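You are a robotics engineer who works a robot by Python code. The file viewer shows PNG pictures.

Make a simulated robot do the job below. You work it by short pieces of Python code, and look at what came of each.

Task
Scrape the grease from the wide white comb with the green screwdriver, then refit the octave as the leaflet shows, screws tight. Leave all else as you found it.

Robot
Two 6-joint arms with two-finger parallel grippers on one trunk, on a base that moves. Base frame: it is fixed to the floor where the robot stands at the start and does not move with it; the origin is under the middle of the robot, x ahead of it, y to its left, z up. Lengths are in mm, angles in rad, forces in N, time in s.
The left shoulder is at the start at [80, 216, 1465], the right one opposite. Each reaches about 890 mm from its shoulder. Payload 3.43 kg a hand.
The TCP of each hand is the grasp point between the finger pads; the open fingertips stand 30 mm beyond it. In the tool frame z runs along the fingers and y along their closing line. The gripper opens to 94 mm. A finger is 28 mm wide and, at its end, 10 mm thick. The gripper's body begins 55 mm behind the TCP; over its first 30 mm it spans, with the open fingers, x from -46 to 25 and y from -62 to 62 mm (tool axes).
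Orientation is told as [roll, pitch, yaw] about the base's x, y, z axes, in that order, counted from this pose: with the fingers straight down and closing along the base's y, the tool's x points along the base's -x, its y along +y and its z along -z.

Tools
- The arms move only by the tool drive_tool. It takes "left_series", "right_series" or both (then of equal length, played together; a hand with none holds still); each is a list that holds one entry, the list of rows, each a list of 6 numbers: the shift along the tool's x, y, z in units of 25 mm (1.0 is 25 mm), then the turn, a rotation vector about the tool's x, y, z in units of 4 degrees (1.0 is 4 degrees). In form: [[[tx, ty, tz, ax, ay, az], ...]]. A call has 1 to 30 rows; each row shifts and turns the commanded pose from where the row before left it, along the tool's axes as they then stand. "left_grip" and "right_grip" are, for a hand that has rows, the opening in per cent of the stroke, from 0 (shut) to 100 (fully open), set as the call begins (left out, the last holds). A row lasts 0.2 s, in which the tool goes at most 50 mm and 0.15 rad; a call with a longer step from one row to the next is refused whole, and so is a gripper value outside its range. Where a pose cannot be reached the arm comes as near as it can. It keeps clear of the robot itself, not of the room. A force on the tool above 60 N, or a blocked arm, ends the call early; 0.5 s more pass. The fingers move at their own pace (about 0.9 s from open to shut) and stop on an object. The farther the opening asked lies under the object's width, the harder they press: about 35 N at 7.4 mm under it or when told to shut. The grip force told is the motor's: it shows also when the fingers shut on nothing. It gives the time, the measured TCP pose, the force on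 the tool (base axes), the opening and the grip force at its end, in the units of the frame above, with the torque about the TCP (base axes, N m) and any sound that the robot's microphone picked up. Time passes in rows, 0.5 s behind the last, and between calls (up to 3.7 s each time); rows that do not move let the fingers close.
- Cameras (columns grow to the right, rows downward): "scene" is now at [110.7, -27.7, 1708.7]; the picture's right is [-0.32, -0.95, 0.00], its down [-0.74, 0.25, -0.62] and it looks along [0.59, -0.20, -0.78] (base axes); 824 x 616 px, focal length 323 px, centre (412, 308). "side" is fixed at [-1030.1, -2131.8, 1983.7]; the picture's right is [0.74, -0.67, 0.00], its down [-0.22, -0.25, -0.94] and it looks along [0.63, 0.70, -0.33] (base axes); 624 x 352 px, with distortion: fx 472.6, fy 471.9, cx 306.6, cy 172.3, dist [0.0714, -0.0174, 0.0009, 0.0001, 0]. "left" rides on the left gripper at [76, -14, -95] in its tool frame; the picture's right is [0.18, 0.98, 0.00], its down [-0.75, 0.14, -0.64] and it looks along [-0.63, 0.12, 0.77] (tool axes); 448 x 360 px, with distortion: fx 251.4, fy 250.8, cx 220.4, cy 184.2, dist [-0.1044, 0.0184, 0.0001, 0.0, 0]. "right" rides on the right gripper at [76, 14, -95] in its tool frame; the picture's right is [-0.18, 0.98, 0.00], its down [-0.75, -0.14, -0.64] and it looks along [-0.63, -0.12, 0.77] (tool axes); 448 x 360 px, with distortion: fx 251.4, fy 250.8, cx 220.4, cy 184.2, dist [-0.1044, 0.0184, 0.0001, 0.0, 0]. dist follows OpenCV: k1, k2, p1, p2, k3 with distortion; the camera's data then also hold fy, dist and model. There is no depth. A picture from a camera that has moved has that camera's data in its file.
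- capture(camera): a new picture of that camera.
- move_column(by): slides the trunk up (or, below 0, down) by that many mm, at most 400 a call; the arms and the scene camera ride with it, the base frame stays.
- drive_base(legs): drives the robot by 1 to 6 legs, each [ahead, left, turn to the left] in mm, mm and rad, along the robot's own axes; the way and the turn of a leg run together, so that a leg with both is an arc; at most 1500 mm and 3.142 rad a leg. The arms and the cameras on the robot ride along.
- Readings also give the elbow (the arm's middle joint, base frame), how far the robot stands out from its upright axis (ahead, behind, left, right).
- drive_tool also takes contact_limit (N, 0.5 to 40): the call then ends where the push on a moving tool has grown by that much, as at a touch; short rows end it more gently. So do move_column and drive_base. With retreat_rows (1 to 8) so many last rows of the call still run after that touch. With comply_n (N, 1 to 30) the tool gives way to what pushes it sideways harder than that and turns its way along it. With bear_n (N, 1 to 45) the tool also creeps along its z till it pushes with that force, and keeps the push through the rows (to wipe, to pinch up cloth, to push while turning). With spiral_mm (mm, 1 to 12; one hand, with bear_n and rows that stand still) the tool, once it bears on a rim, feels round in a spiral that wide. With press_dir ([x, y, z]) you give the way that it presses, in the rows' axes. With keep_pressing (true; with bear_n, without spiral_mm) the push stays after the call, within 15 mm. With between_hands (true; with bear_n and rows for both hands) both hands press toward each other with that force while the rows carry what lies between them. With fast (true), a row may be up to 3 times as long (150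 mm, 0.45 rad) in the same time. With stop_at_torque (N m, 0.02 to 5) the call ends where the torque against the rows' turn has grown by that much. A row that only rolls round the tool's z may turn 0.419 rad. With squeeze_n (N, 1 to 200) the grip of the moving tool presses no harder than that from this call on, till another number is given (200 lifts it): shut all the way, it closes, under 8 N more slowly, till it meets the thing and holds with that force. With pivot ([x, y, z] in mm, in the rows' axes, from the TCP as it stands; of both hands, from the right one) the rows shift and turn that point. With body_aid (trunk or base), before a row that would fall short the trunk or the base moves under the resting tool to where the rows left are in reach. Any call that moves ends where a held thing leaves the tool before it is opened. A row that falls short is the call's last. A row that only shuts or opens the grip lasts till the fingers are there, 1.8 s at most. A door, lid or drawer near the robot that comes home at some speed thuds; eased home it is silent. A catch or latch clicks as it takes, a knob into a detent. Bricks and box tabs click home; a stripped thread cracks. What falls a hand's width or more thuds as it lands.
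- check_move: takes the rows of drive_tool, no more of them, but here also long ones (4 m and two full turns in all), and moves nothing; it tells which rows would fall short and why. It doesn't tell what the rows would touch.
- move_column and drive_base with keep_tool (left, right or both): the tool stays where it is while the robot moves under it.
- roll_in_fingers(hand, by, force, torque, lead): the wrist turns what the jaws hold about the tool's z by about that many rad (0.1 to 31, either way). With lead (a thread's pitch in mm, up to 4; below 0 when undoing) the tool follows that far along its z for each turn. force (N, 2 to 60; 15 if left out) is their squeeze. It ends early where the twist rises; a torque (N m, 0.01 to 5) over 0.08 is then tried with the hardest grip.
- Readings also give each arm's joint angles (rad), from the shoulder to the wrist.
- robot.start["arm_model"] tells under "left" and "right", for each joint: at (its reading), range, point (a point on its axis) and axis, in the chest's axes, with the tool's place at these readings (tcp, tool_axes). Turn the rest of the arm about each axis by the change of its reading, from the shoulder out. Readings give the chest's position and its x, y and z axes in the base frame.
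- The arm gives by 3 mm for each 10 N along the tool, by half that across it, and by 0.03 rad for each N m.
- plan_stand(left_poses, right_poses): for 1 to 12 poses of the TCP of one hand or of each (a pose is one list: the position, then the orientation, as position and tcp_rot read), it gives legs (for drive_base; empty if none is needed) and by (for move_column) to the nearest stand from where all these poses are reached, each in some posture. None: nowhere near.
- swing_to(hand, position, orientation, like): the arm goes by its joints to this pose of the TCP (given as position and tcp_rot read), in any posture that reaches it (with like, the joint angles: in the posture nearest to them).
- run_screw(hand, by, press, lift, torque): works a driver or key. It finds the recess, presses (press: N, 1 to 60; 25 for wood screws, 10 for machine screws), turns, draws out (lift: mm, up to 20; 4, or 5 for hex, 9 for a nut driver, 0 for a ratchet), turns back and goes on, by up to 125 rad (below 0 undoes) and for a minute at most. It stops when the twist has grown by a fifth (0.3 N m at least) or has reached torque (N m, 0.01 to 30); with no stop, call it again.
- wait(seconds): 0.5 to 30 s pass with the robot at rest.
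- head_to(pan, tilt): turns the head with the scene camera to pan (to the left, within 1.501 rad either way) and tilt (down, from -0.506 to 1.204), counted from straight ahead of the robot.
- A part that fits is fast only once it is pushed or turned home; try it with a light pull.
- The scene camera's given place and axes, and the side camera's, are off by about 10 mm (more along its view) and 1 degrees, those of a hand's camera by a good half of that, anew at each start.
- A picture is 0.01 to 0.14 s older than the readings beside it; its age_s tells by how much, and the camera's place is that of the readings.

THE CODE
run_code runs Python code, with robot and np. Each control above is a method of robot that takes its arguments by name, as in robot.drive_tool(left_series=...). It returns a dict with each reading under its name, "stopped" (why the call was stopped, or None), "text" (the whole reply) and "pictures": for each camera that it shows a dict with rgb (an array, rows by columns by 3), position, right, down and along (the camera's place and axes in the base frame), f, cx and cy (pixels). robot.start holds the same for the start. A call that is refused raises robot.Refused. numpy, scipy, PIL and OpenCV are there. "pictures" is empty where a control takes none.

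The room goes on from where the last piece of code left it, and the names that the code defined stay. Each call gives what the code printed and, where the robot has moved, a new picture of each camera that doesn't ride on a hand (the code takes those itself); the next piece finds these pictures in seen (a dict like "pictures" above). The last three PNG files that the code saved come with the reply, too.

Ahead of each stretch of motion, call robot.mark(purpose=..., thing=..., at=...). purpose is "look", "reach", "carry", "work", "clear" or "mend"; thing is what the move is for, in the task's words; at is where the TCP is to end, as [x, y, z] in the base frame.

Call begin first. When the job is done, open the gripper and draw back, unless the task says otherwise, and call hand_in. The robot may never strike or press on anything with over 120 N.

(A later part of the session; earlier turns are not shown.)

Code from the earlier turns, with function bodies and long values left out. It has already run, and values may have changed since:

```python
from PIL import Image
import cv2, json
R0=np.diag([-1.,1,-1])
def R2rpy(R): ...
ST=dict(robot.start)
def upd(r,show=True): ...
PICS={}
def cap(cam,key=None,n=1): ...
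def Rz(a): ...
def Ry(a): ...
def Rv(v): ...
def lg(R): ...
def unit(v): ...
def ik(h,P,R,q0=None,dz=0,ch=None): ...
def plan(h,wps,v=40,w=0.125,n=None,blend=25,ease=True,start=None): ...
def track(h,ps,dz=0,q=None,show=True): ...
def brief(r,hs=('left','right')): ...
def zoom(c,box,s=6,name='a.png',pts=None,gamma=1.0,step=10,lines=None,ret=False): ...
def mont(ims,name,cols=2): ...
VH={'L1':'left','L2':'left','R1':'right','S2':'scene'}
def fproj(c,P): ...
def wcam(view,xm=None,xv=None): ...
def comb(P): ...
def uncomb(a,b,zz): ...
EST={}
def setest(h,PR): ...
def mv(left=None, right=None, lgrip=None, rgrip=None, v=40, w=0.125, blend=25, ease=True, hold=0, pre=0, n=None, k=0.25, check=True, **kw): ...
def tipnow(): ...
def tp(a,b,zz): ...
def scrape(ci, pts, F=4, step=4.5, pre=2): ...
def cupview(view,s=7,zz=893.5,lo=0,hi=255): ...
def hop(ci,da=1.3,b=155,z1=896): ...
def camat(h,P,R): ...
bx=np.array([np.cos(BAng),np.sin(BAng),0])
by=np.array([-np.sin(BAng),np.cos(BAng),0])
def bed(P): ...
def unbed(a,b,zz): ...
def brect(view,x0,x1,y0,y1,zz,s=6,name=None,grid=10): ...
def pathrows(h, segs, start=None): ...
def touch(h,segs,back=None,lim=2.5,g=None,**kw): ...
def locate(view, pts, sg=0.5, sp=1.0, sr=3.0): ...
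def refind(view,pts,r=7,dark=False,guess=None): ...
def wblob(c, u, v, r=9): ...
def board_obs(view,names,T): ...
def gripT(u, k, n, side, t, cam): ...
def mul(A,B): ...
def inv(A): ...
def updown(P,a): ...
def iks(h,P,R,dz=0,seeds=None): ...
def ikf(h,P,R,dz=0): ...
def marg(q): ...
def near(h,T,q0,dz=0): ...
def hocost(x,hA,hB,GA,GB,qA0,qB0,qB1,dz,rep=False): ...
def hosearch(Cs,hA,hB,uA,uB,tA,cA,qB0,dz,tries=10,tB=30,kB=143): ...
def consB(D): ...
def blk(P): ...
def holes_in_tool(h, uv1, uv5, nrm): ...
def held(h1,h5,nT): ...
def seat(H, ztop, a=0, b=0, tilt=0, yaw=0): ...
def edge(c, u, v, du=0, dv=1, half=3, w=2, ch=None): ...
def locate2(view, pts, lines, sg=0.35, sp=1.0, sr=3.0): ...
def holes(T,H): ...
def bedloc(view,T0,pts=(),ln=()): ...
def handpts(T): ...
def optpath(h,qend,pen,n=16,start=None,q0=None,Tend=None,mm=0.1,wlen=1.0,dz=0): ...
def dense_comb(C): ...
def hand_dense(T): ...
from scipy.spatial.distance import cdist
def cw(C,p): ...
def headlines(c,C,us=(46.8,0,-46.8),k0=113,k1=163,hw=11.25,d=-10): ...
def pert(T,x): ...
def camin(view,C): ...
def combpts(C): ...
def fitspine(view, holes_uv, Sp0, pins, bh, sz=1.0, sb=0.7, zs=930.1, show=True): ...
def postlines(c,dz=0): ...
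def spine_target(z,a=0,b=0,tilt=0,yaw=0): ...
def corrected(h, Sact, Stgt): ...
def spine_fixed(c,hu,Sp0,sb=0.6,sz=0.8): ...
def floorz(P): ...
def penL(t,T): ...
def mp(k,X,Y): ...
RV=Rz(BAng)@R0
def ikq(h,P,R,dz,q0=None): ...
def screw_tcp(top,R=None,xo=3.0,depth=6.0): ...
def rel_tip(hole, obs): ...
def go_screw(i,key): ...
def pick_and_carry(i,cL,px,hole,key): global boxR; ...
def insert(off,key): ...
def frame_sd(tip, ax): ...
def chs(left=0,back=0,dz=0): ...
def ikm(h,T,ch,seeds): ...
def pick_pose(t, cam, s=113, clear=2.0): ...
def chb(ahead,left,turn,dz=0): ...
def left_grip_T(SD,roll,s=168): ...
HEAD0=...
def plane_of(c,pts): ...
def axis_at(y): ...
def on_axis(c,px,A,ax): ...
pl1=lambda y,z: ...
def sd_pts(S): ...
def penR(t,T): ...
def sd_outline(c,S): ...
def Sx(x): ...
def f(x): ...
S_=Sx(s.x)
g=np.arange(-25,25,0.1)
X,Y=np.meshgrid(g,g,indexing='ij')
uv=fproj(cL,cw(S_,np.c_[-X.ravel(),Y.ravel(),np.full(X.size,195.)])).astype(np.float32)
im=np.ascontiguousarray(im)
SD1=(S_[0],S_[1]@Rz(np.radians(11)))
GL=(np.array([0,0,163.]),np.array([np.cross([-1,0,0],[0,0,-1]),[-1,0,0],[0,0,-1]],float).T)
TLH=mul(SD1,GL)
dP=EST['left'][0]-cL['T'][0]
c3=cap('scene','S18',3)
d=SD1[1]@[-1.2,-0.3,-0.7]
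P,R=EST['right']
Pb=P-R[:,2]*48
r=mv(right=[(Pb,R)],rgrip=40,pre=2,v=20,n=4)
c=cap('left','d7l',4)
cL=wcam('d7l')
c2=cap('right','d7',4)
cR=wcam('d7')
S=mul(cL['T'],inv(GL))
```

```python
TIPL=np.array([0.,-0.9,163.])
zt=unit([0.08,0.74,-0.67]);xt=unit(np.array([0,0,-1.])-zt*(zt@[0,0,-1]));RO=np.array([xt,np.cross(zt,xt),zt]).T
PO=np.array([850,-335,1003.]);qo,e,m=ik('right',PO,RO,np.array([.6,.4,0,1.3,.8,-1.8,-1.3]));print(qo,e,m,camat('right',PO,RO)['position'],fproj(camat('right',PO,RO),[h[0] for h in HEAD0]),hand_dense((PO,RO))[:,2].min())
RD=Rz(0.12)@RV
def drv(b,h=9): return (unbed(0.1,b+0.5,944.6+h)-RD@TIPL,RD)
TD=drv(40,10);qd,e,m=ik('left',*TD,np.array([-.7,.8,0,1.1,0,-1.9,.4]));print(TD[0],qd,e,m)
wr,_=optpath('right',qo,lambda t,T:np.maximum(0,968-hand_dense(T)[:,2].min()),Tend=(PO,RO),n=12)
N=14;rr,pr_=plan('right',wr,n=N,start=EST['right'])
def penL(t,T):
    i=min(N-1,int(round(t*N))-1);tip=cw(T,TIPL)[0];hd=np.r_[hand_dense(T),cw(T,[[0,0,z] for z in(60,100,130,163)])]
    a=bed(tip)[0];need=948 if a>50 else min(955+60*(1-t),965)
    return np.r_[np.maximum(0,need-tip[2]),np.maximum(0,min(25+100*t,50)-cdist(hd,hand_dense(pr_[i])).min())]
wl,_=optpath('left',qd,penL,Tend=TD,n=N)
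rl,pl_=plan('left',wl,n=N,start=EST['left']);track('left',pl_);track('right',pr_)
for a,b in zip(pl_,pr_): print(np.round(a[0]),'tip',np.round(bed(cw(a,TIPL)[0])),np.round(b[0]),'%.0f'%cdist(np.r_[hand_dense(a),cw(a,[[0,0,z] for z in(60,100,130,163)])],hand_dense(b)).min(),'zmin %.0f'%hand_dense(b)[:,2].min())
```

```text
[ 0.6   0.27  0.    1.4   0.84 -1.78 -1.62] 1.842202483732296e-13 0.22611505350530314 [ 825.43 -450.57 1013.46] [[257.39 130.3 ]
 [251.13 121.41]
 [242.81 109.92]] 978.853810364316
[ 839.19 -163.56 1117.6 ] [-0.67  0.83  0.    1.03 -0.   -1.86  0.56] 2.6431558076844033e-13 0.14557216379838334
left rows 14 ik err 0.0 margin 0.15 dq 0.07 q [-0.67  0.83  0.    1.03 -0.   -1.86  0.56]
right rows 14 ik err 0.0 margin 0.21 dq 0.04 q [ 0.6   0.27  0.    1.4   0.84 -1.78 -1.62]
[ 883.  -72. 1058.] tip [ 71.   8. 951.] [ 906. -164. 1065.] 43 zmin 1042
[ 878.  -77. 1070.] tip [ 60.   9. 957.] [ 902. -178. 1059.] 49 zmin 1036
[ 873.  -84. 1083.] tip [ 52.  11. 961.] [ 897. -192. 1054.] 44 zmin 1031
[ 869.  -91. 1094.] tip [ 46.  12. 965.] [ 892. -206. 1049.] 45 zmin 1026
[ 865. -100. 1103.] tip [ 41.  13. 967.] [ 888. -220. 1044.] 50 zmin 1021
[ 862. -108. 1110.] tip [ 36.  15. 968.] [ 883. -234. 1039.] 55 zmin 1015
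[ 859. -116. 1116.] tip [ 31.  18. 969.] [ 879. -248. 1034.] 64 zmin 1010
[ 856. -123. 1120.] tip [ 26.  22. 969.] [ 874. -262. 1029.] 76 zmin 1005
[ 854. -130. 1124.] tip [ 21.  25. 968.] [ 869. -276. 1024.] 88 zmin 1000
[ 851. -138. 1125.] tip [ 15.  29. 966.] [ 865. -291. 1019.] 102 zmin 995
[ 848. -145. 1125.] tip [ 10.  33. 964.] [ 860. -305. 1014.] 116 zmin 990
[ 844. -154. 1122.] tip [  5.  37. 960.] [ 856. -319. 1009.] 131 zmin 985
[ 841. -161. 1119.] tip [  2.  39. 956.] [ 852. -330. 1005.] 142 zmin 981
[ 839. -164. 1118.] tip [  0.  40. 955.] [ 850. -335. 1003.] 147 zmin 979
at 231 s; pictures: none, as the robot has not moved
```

```python
PO=np.array([826,-340,994.]);qo,e,m=ik('right',PO,RO,qo);print(qo,e,m,fproj(camat('right',PO,RO),[h[0] for h in HEAD0]),hand_dense((PO,RO))[:,2].min())
wr=[(EST['right'][0]+[-12,-50,-10],Rv(0.27*lg(RO@EST['right'][1].T))@EST['right'][1]),(PO,RO)]
rr,pr_=plan('right',wr,n=N,start=EST['right'],blend=40)
print(min(cdist(np.r_[hand_dense(a),cw(a,[[0,0,z] for z in(60,100,130,163)])],hand_dense(b)).min() for a,b in zip(pl_,pr_)))
robot.mark(purpose='carry',thing='red screwdriver to the left-hand screw',at=[float(x) for x in TD[0]])
r=mv(left=wl,right=wr,n=14,blend=25,hold=2)
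c=cap('left','e1',4);VH['e1']='left';cL=wcam('e1');c2=cap('right','e1r',4);VH['e1r']='right';cR=wcam('e1r')
tip=cw(cL['T'],TIPL)[0];print(bed(tip))
mont([zoom(c,(180,40,260,110),11,ret=True,pts=fproj(cL,[tip]+[h[0] for h in HEAD0]),step=5),zoom(c2,(190,85,270,155),11,ret=True,pts=fproj(cR,[tip]+[h[0] for h in HEAD0]),step=5)],'a.png')
```

```text
[ 0.63  0.21  0.    1.46  0.84 -1.8  -1.64] 2.8277406653257883e-13 0.20879941857301532 [[238.57 142.33]
 [229.75 135.53]
 [218.08 126.95]] 969.853810364316
43.321303221216056
left P [839.2, -163.5, 1118.6] rot [0.004, 0.004, 0.188] F [-0.7, -0.5, -1.2] M [-0.02, -0.01, -0.02] gap 29.9 grip 35.2 q [-0.675, 0.84, 0.0, 1.023, 0.0, -1.866, 0.562]
right P [824.8, -339.5, 993.7] rot [0.001, -0.84, 1.459] F [0.5, 0.5, -0.4] M [0.0, 0.02, 0.01] gap 40.5 grip 0.1 q [0.628, 0.202, 0.0, 1.473, 0.845, -1.801, -1.637]
t 234.6 chest [261.1, -172.2, 1483.3] stopped None ['left_mean force: [0.23, -0.39, -0.88]', 'right_mean force: [-0.38, 0.0, -0.01]', "left joints allow a turn about the tool's z of: [3.491, -2.443]", "right joints allow a turn about the tool's z of: [4.538, -1.222]"]
 miss left [0.01 0.06 1.  ] [ 0.18  0.27 -0.05]
 miss right [-1.2  0.5 -0.3] [ 0.12  0.02 -0.19]
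[ -0.84  40.38 955.37]
at 235 s; pictures: scene, side, a.png
```

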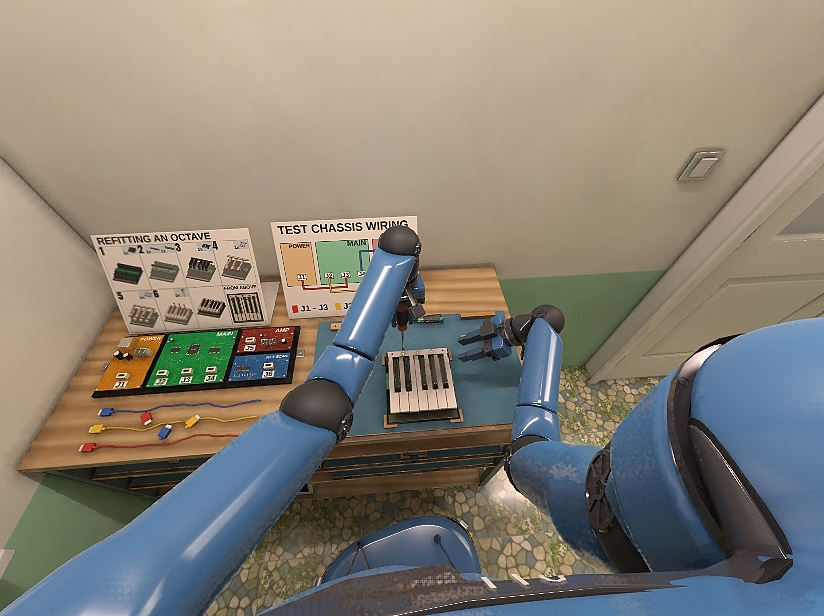

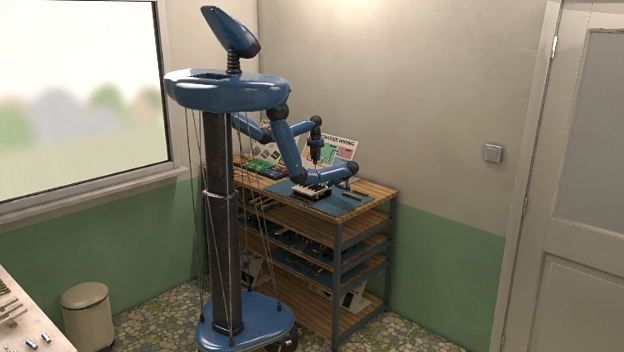

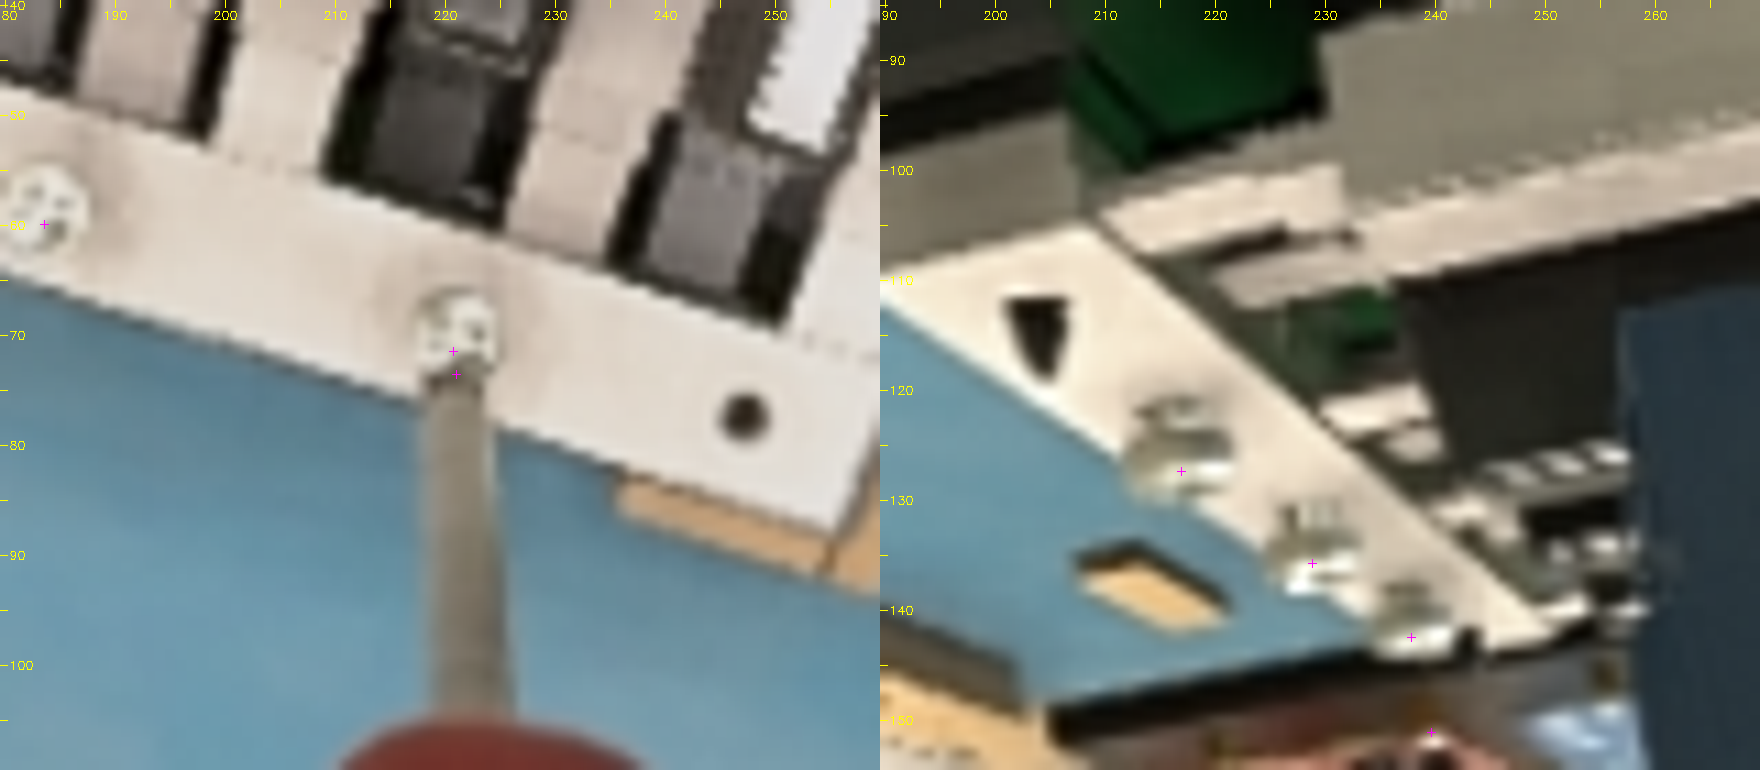

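```python
zoom(c2,(210,125,270,200),14,'a.png',pts=fproj(cR,[tip,tip+[0,0,30]]+[h[0] for h in HEAD0]),step=5,gamma=0.8)
```

```text
at 235 s; pictures: a.png
```

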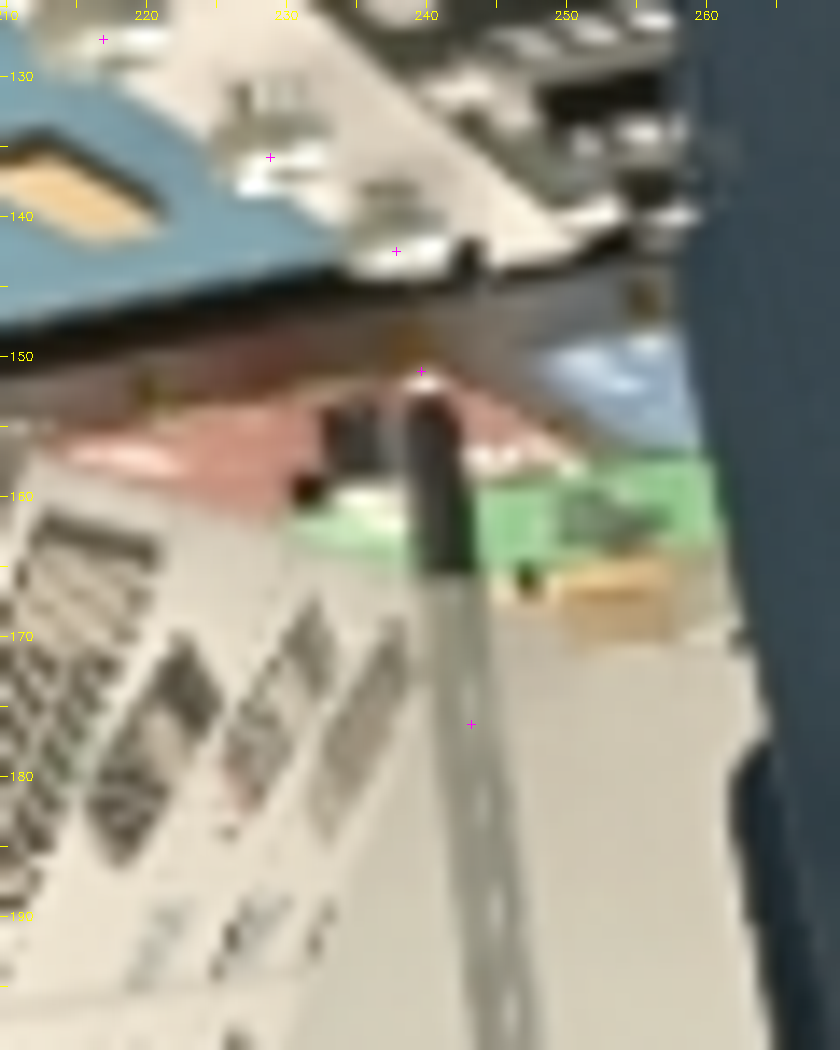

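```python
TIPL=np.array([0.2,-0.9,162.3]);cRo=cR
P,R=EST['left'];Pn=P+bx*1.0+[0,0,-6.3]
robot.mark(purpose='work',thing='left-hand screw (tighten with the red screwdriver)',at=[float(x) for x in Pn-[0,0,10]])
r=mv(left=[(Pn,R)],n=2,k=0.1)
r=robot.run_screw(hand='left',by=60,press=10,lift=4);upd(r,False);print(r['text'])
c=cap('left','e2',4);VH['e2']='left';cL=wcam('e2');c2=cap('right','e2r',4);VH['e2r']='right'
mont([zoom(c,(180,40,260,110),11,ret=True,step=5),zoom(c2,(190,105,270,175),11,ret=True,step=5)],'a.png')
```

```text
left P [840.9, -164.3, 1111.3] rot [0.004, 0.004, 0.188] F [0.1, 0.2, -0.9] M [0.01, -0.01, 0.01] gap 29.9 grip 35.3 q [-0.675, 0.838, 0.0, 1.005, 0.0, -1.847, 0.562]
t 235.4 chest [261.2, -172.2, 1483.3] stopped None ["left joints allow a turn about the tool's z of: [3.491, -2.443]"]
 miss left [ 0.71 -0.82 -0.25] [ 0.14  0.2  -0.03]
clock: 289.7
left_position: [840.2, -164.2, 1108.2]
left_tcp_rot: [0.005, -0.014, -2.727]
left_wrist_force: [0.3, -0.4, -1.5]
left_moment: [0.0, 0.0, 0.03]
left_finger_gap: 29.9
left_grasp_force: 35.0
left_joint angles: [-0.672, 0.833, 0.0, 1.002, 0.014, -1.84, -2.356]
left_elbow: [542.1, -47.5, 1265.5]
right_position: [825.3, -339.4, 994.0]
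right_tcp_rot: [0.001, -0.84, 1.459]
right_wrist_force: [0.7, -0.3, 0.5]
right_moment: [-0.03, -0.01, 0.02]
right_finger_gap: 40.5
right_grasp_force: 0.1
right_joint angles: [0.628, 0.204, 0.0, 1.473, 0.843, -1.801, -1.637]
right_elbow: [504.7, -389.5, 1137.1]
trunk travel left (down, up): [-813.0, 27.0]
robot x, y, heading: [259.0, -176.0, 0.3]
stands out: [659.0, 347.0, 355.0, 533.0]
chest position: [261.4, -172.4, 1483.3]
chest axes: [[0.9546, 0.298, -0.0005], [-0.298, 0.9546, 0.0003], [0.0005, -0.0001, 1.0]]
head pan, tilt: [-0.33, 0.899]
turned: 8.43
at 290 s; pictures: scene, side, a.png
```

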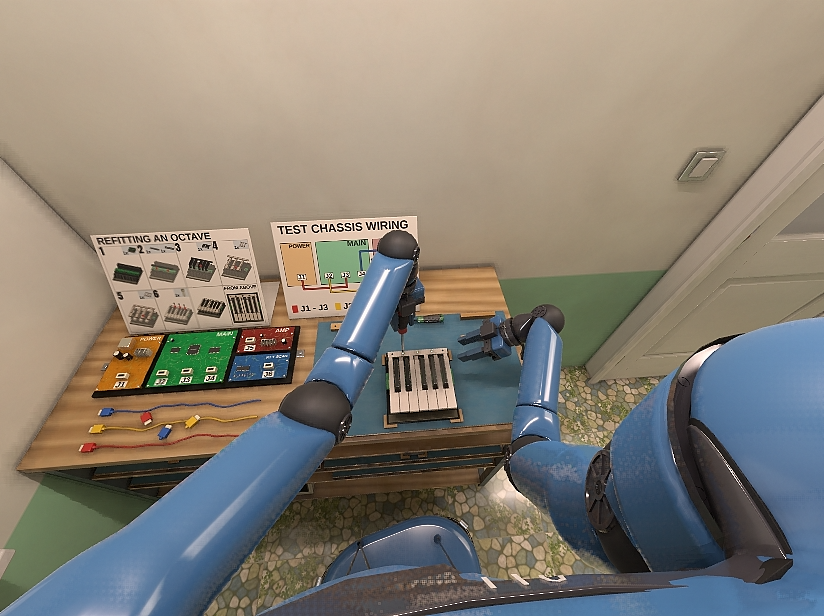

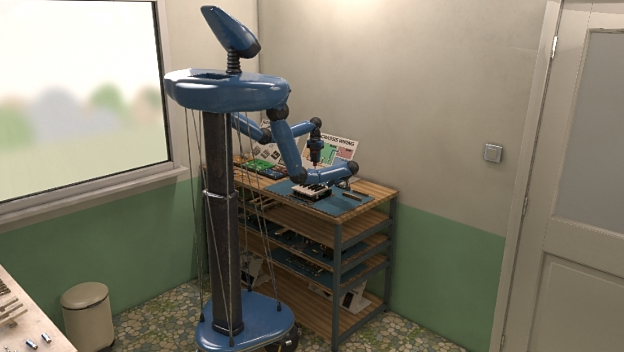

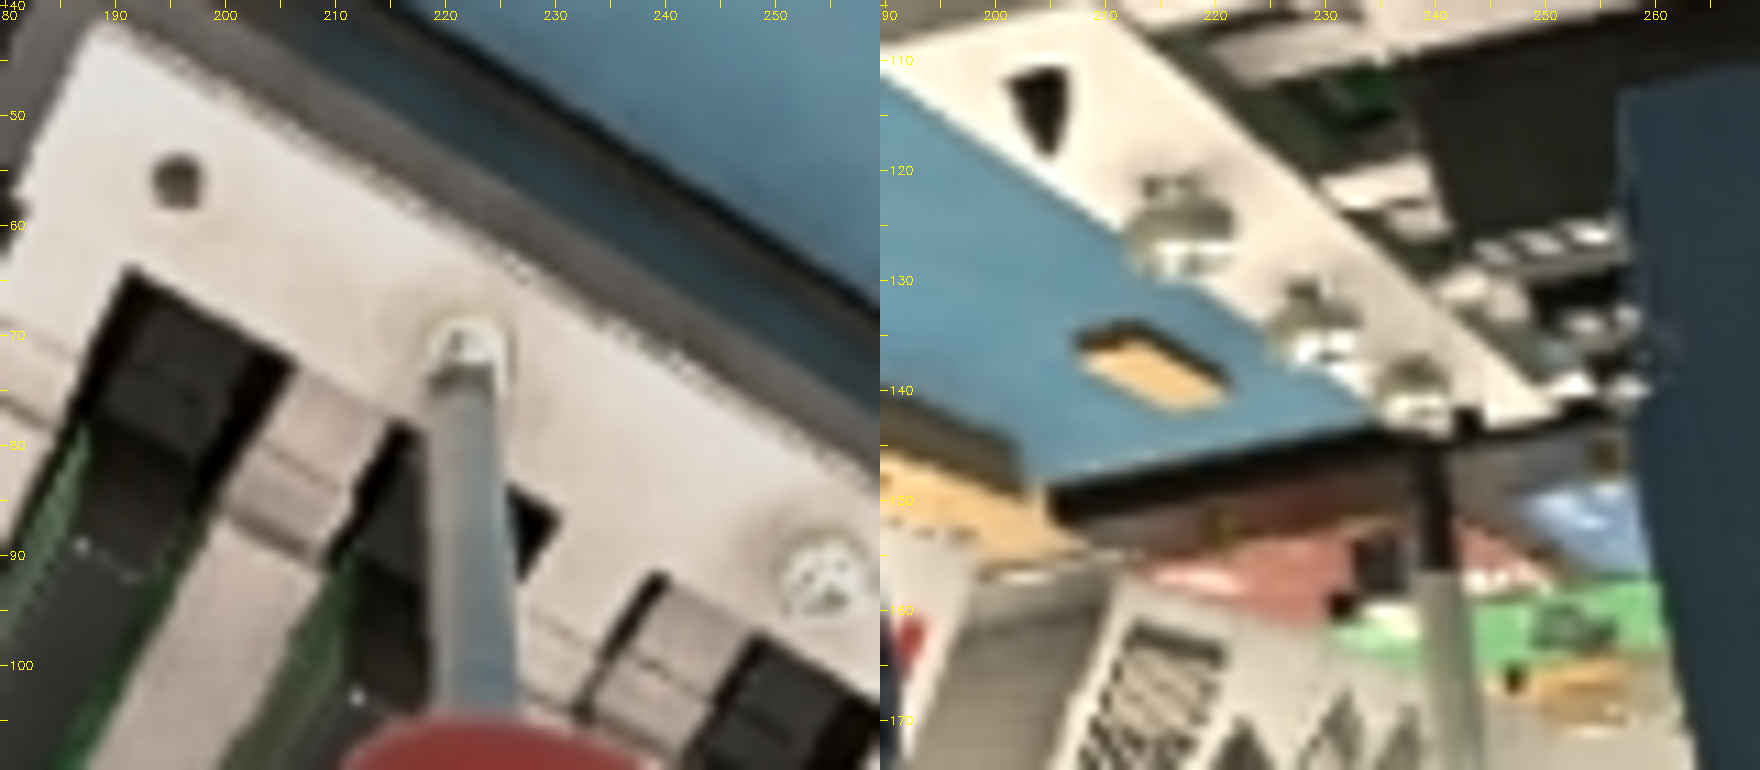

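```python
def drive(key,by=60,**kw):
    r=robot.run_screw(hand='left',by=by,press=kw.pop('press',10),lift=4,**kw);upd(r,False)
    skip=('right_','trunk','robot x','stands','chest','head pan','left_elbow')
    print('\n'.join(l for l in r['text'].split('\n') if not l.startswith(skip)));print('stopped',r['stopped'])
    c=cap('left',key,4);VH[key]='left';c2=cap('right',key+'r',4);VH[key+'r']='right'
    mont([zoom(c,(180,40,260,110),11,ret=True,step=5),zoom(c2,(190,105,270,175),11,ret=True,step=5)],'a.png');return r
r=drive('e3')
```

```text
clock: 338.4
left_position: [839.2, -165.4, 1105.1]
left_tcp_rot: [0.003, -0.006, -2.387]
left_wrist_force: [0.2, -0.3, -0.1]
left_moment: [0.03, -0.01, 0.0]
left_finger_gap: 29.9
left_grasp_force: 35.2
left_joint angles: [-0.675, 0.826, 0.0, 1.007, 0.007, -1.834, -2.012]
turned: 15.9
stopped None
at 338 s; pictures: scene, side, a.png
```

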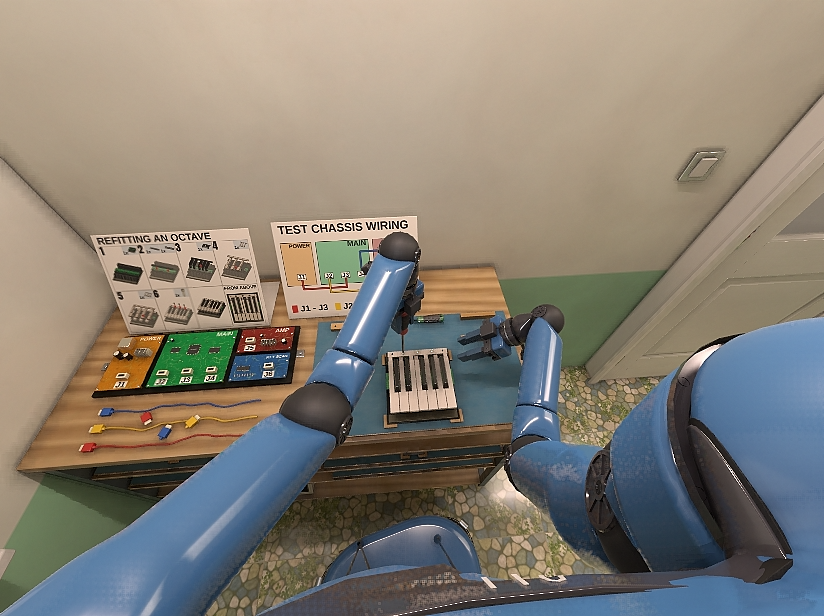

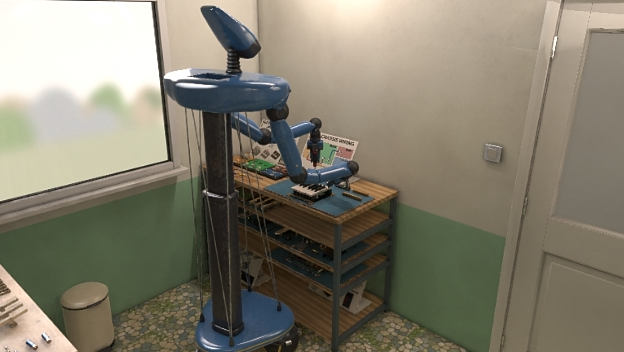

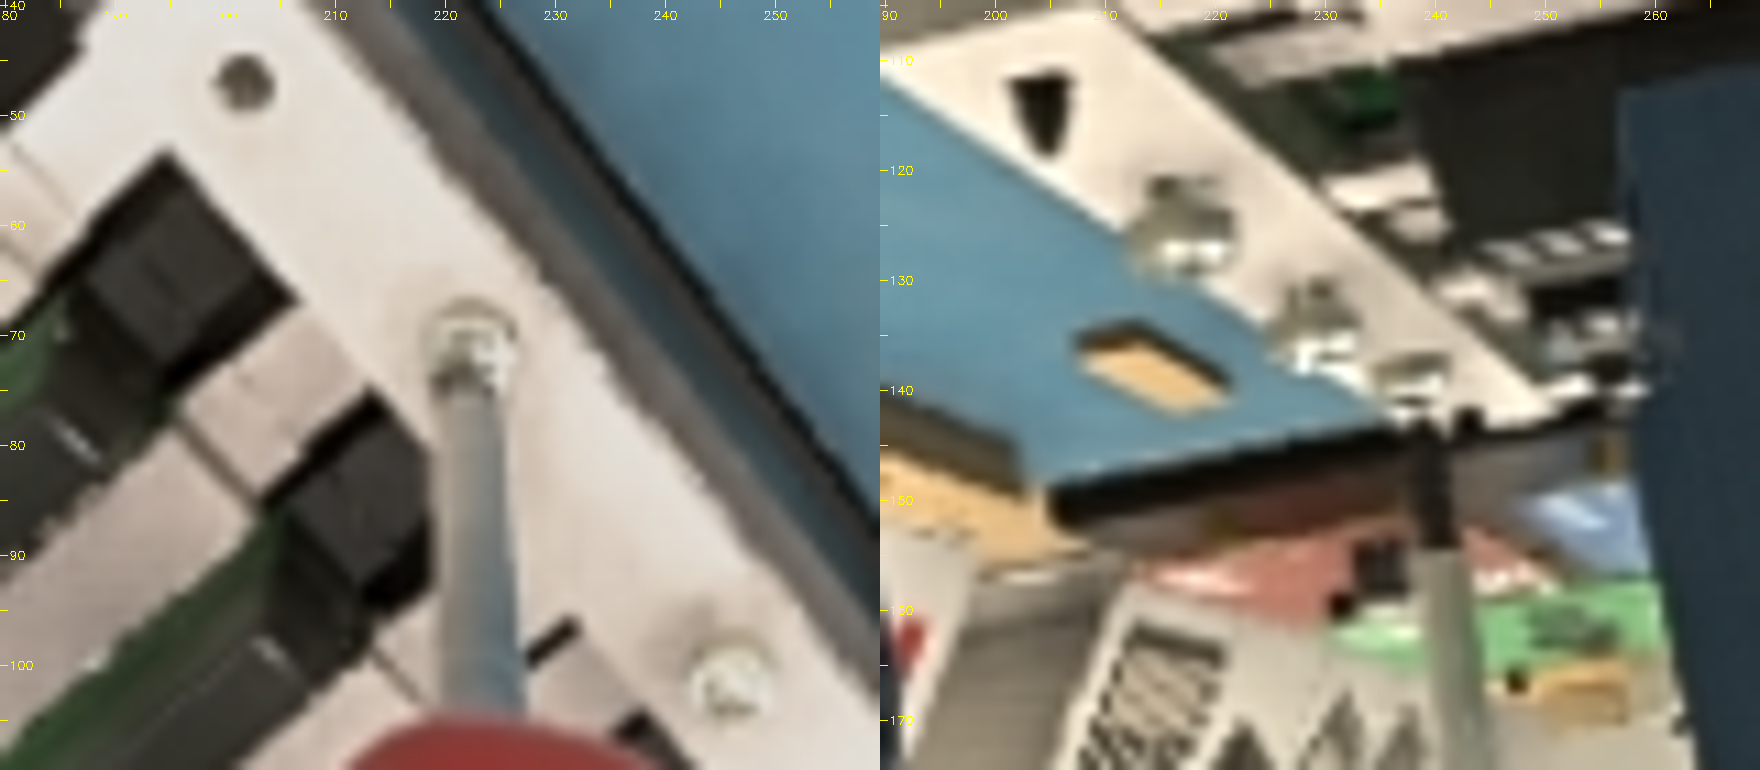

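```python
r=drive('e4',by=14)
```

```text
clock: 347.6
left_position: [840.3, -165.4, 1100.7]
left_tcp_rot: [-0.003, -0.007, -0.991]
left_wrist_force: [-0.8, -0.1, 1.4]
left_moment: [0.0, 0.23, 0.01]
left_finger_gap: 29.9
left_grasp_force: 34.9
left_joint angles: [-0.675, 0.822, 0.0, 1.0, 0.005, -1.817, -0.618]
turned: 1.501
stopped: the twist has grown
stopped the twist has grown
at 348 s; pictures: scene, side, a.png
```

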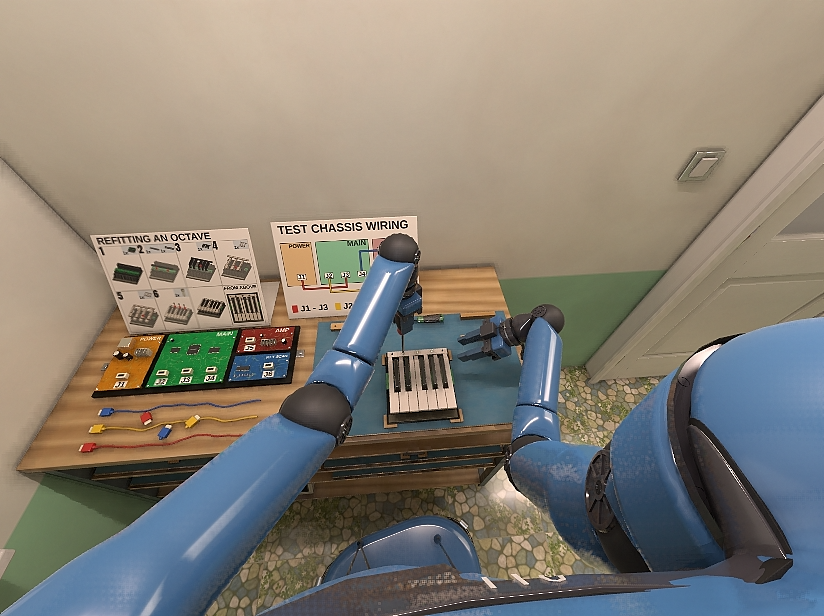

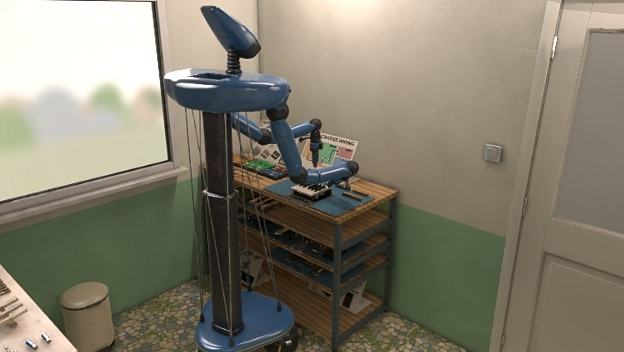

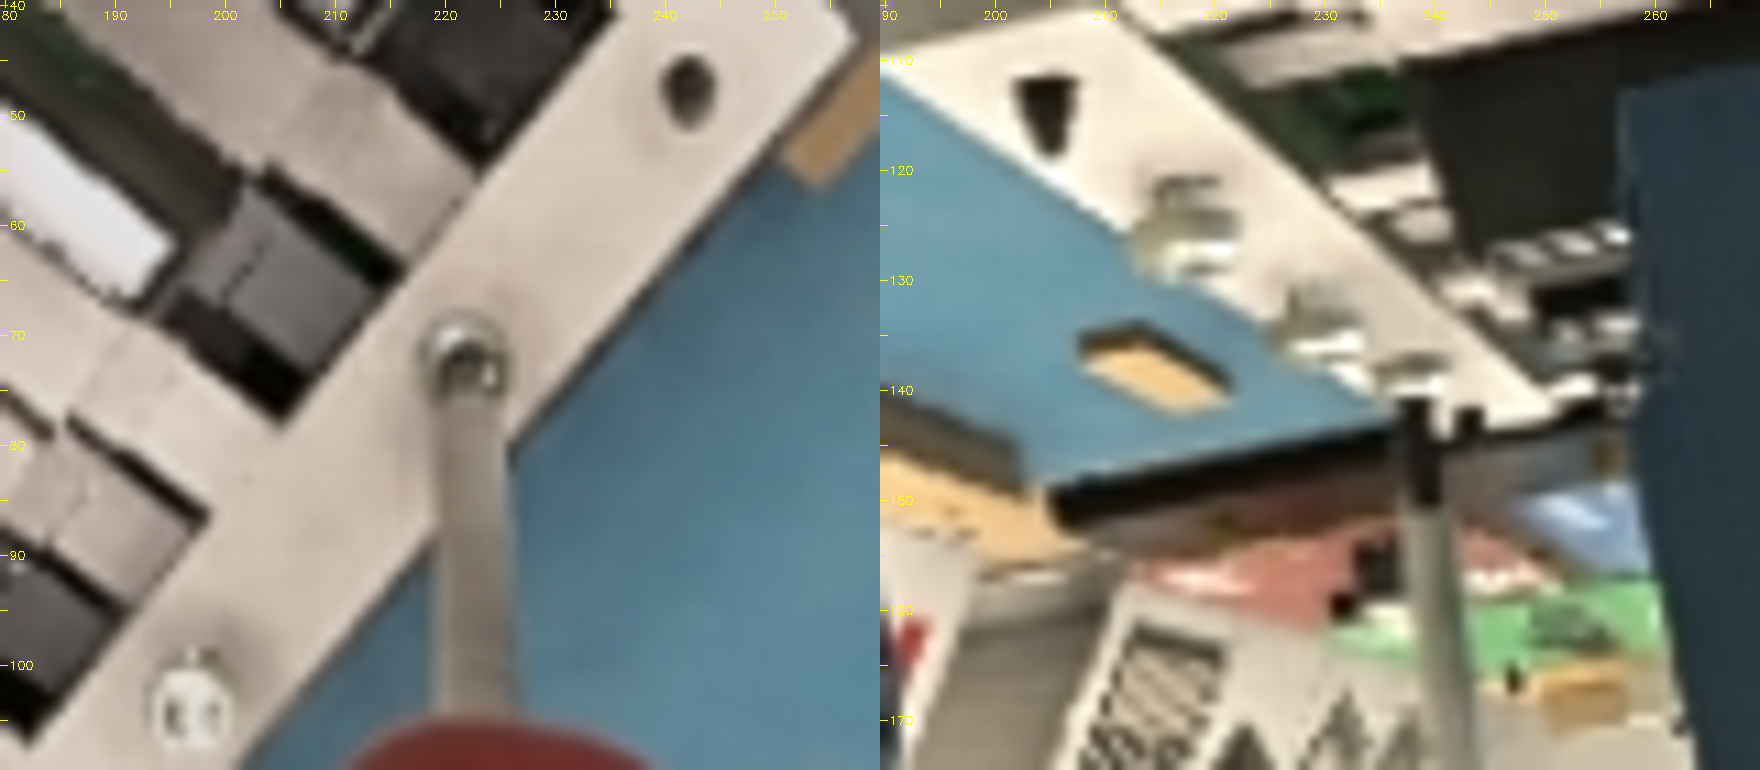

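```python
def nip(tq=0.5,deg=1.5,n=20,press=14):
    q0=ST['left_joint angles'][6]
    r=robot.drive_tool(left_series=[[[0.]*6]*3+[[0,0,0,0,0,deg/4]]*n],bear_n=press,stop_at_torque=tq);upd(r,False)
    skip=('right_','trunk','robot x','stands','chest','head pan','left_elbow','right j')
    print('\n'.join(l for l in r['text'].split('\n') if not l.startswith(skip)));print('turned deg',np.degrees(q0-ST['left_joint angles'][6]));return r
r=nip()
c=cap('left','e5',4);VH['e5']='left';c2=cap('right','e5r',4);VH['e5r']='right'
mont([zoom(c,(180,40,260,110),11,ret=True,step=5),zoom(c2,(190,105,270,175),11,ret=True,step=5)],'a.png')
```

```text
clock: 352.6
left_position: [840.5, -165.7, 1100.7]
left_tcp_rot: [-0.002, -0.009, -1.23]
left_wrist_force: [-1.7, -1.0, 1.4]
left_moment: [-0.02, 0.25, 0.18]
left_finger_gap: 29.9
left_grasp_force: 35.4
left_joint angles: [-0.675, 0.824, 0.0, 1.0, 0.007, -1.817, -0.857]
left joints allow a turn about the tool's z of: [2.094, -3.84]
stopped in row 14 (left hand): the torque grew by the amount asked; the commanded pose is now the measured one
turned deg 13.693691303626675
at 353 s; pictures: scene, side, a.png
```

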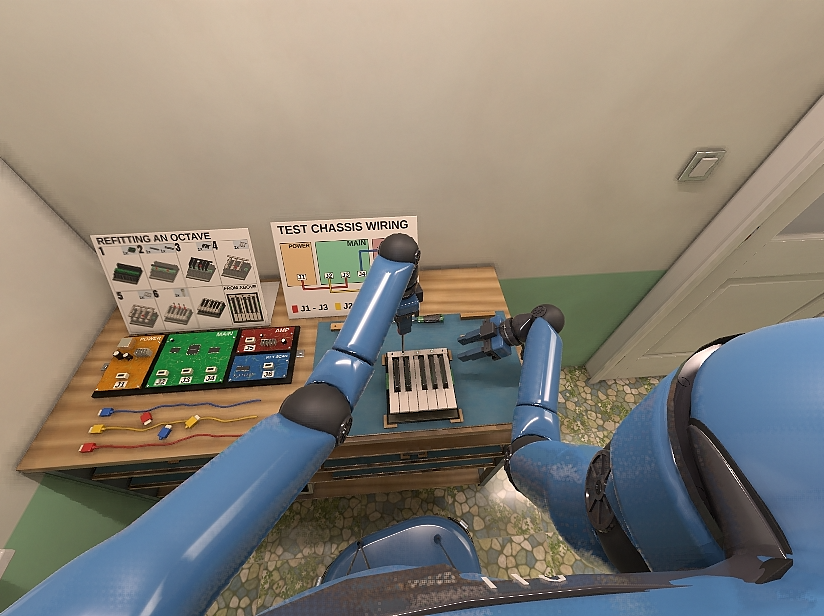

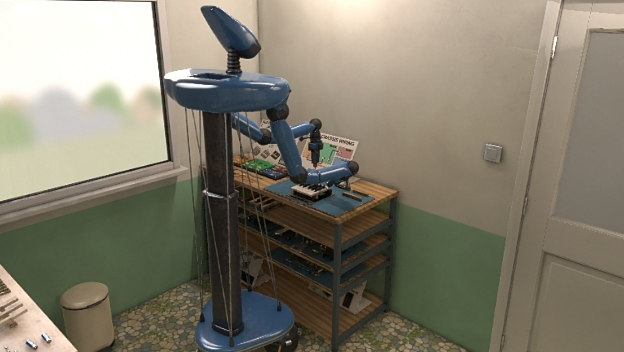

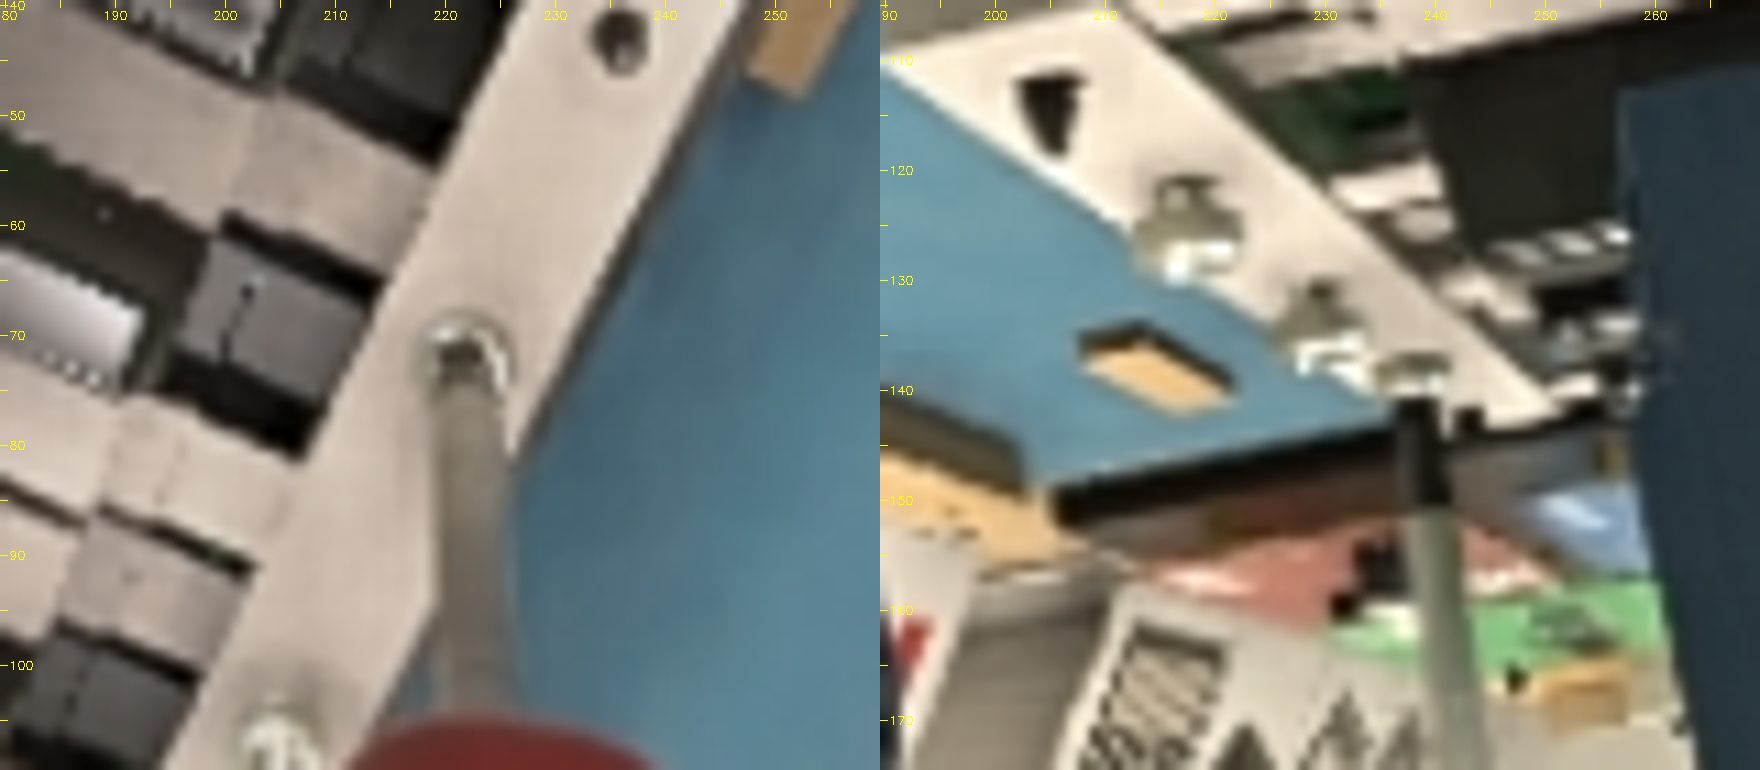

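```python
def next_screw(b,key,name):
    c=cap('left','_p');VH['_p']='left';T=wcam('_p')['T'];setest('left',T)
    P,R=T;yaw=R2rpy(R)[2]
    Rn=Rz(yaw+0.07)@R0
    tgt=unbed(0.0,b+0.5,944.4+5.5)-Rn@TIPL
    robot.mark(purpose='carry',thing='red screwdriver to the '+name+' screw',at=[float(x) for x in tgt])
    r=mv(left=[(P+[0,0,3],Rz(0.05)@R),(P+[0,0,15],Rz(0.07)@R),(tgt+[0,0,5],Rn),(tgt,Rn)],v=13,blend=7,hold=2,k=0.4)
    c=cap('left',key,4);VH[key]='left';cL=wcam(key);c2=cap('right',key+'r',4);VH[key+'r']='right'
    tip=cw(cL['T'],TIPL)[0];print('tip',bed(tip))
    mont([zoom(c,(180,40,260,110),11,ret=True,step=5,pts=fproj(cL,[tip]+[h[0] for h in HEAD0])),zoom(c2,(190,105,270,175),11,ret=True,step=5,pts=fproj(cRo,[tip]+[h[0] for h in HEAD0]))],'a.png');return cL
cL=next_screw(0,'f1','middle')
```

```text
left P [843.9, -204.7, 1110.6] rot [0.006, -0.005, -1.165] F [-0.2, 0.1, -1.9] M [-0.04, 0.0, 0.02] gap 29.9 grip 34.8 q [-0.733, 0.902, 0.0, 0.878, -0.002, -1.773, -0.737]
t 354.2 chest [262.3, -172.7, 1482.1] stopped None ['left_mean force: [-0.06, -0.47, -0.82]', 'right_mean force: [-0.22, 0.06, 0.05]', "left joints allow a turn about the tool's z of: [2.269, -3.665]"]
 miss left [ 0.99 -0.51 -1.6 ] [-0.13 -0.43 -0.26]
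tip [  0.81  -0.28 949.2 ]
at 354 s; pictures: scene, side, a.png
```

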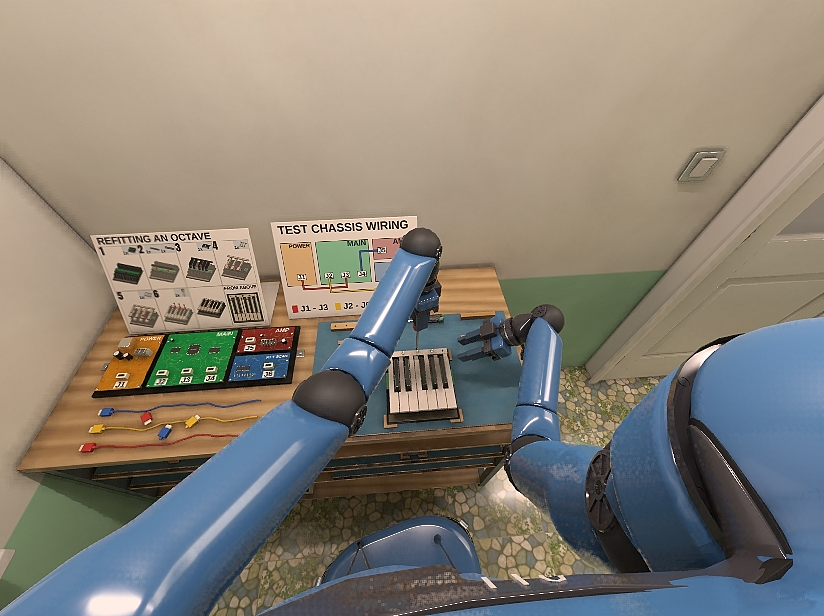

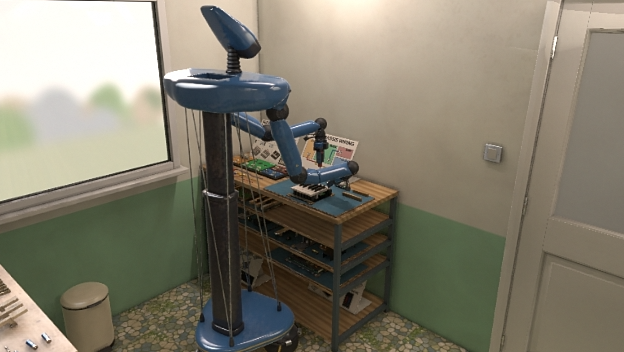

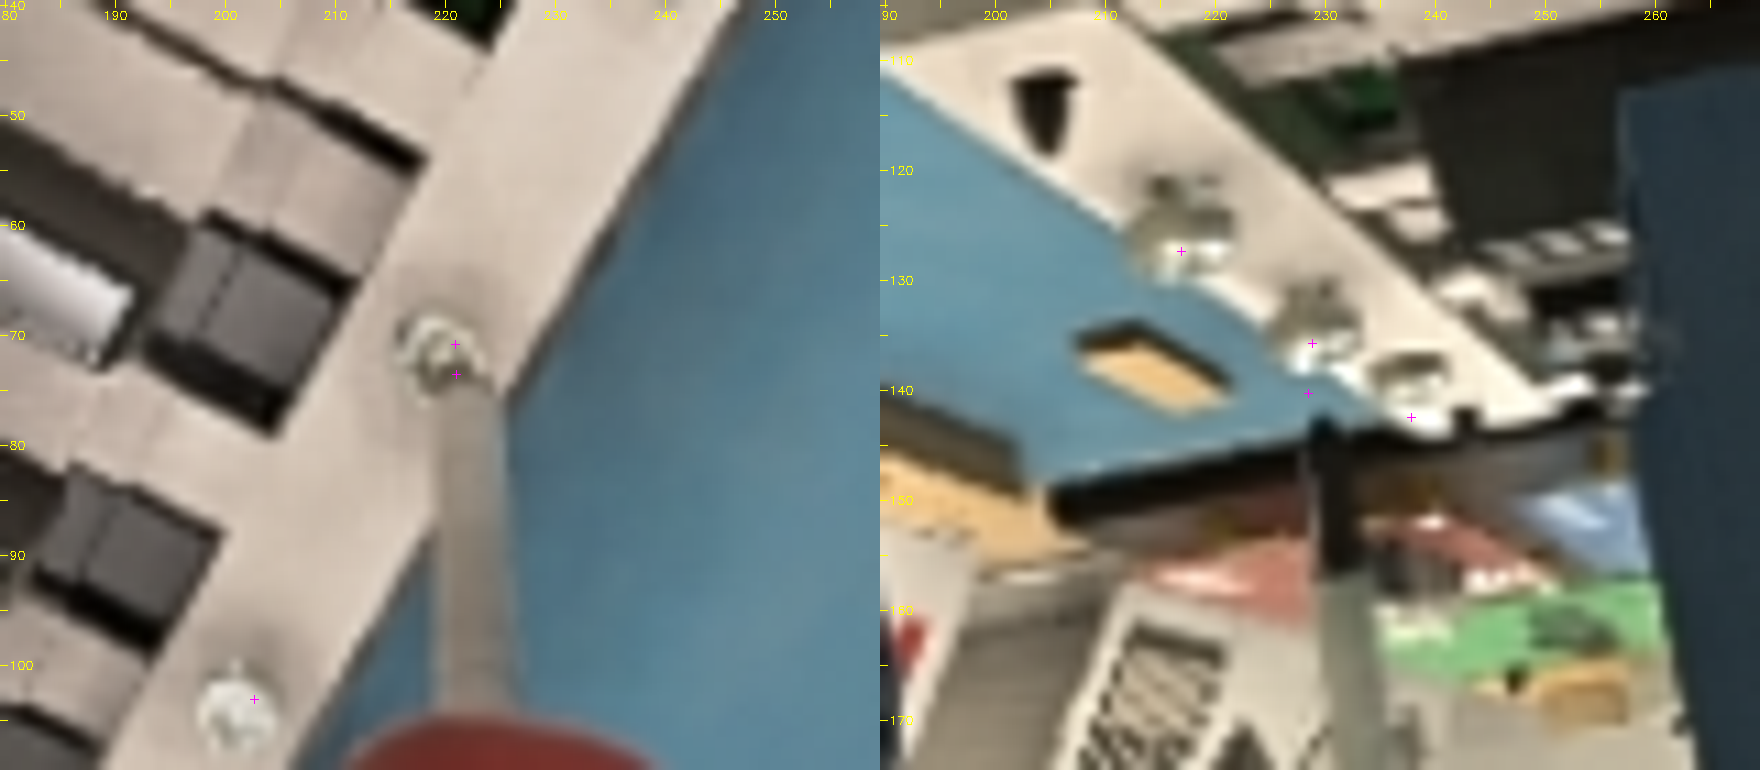

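```python
TIPL=np.array([0.2,0.0,161.5])
P,R=EST['left'];Pn=P-bx*1.0-by*1.2+[0,0,-1.5]
robot.mark(purpose='work',thing='middle screw (tighten with the red screwdriver)',at=[float(x) for x in Pn-[0,0,10]])
r=mv(left=[(Pn,R)],n=1,k=0.1)
r=drive('f2')
```

```text
left P [842.9, -204.1, 1109.0] rot [0.006, -0.005, -1.165] F [0.1, -0.6, -1.0] M [0.04, 0.01, 0.0] gap 29.9 grip 35.3 q [-0.735, 0.901, 0.0, 0.874, -0.002, -1.77, -0.735]
t 354.9 chest [262.3, -172.9, 1482.1] stopped None ["left joints allow a turn about the tool's z of: [2.269, -3.665]"]
 miss left [ 0.51  1.56 -1.06] [-0.08 -0.26 -0.15]
clock: 413.8
left_position: [839.9, -204.9, 1105.8]
left_tcp_rot: [0.006, -0.006, -2.659]
left_wrist_force: [0.5, 0.1, -1.1]
left_moment: [0.01, 0.03, 0.0]
left_finger_gap: 29.9
left_grasp_force: 35.2
left_joint angles: [-0.735, 0.895, 0.0, 0.878, 0.007, -1.772, -2.227]
turned: 14.102
stopped None
at 414 s; pictures: scene, side, a.png
```

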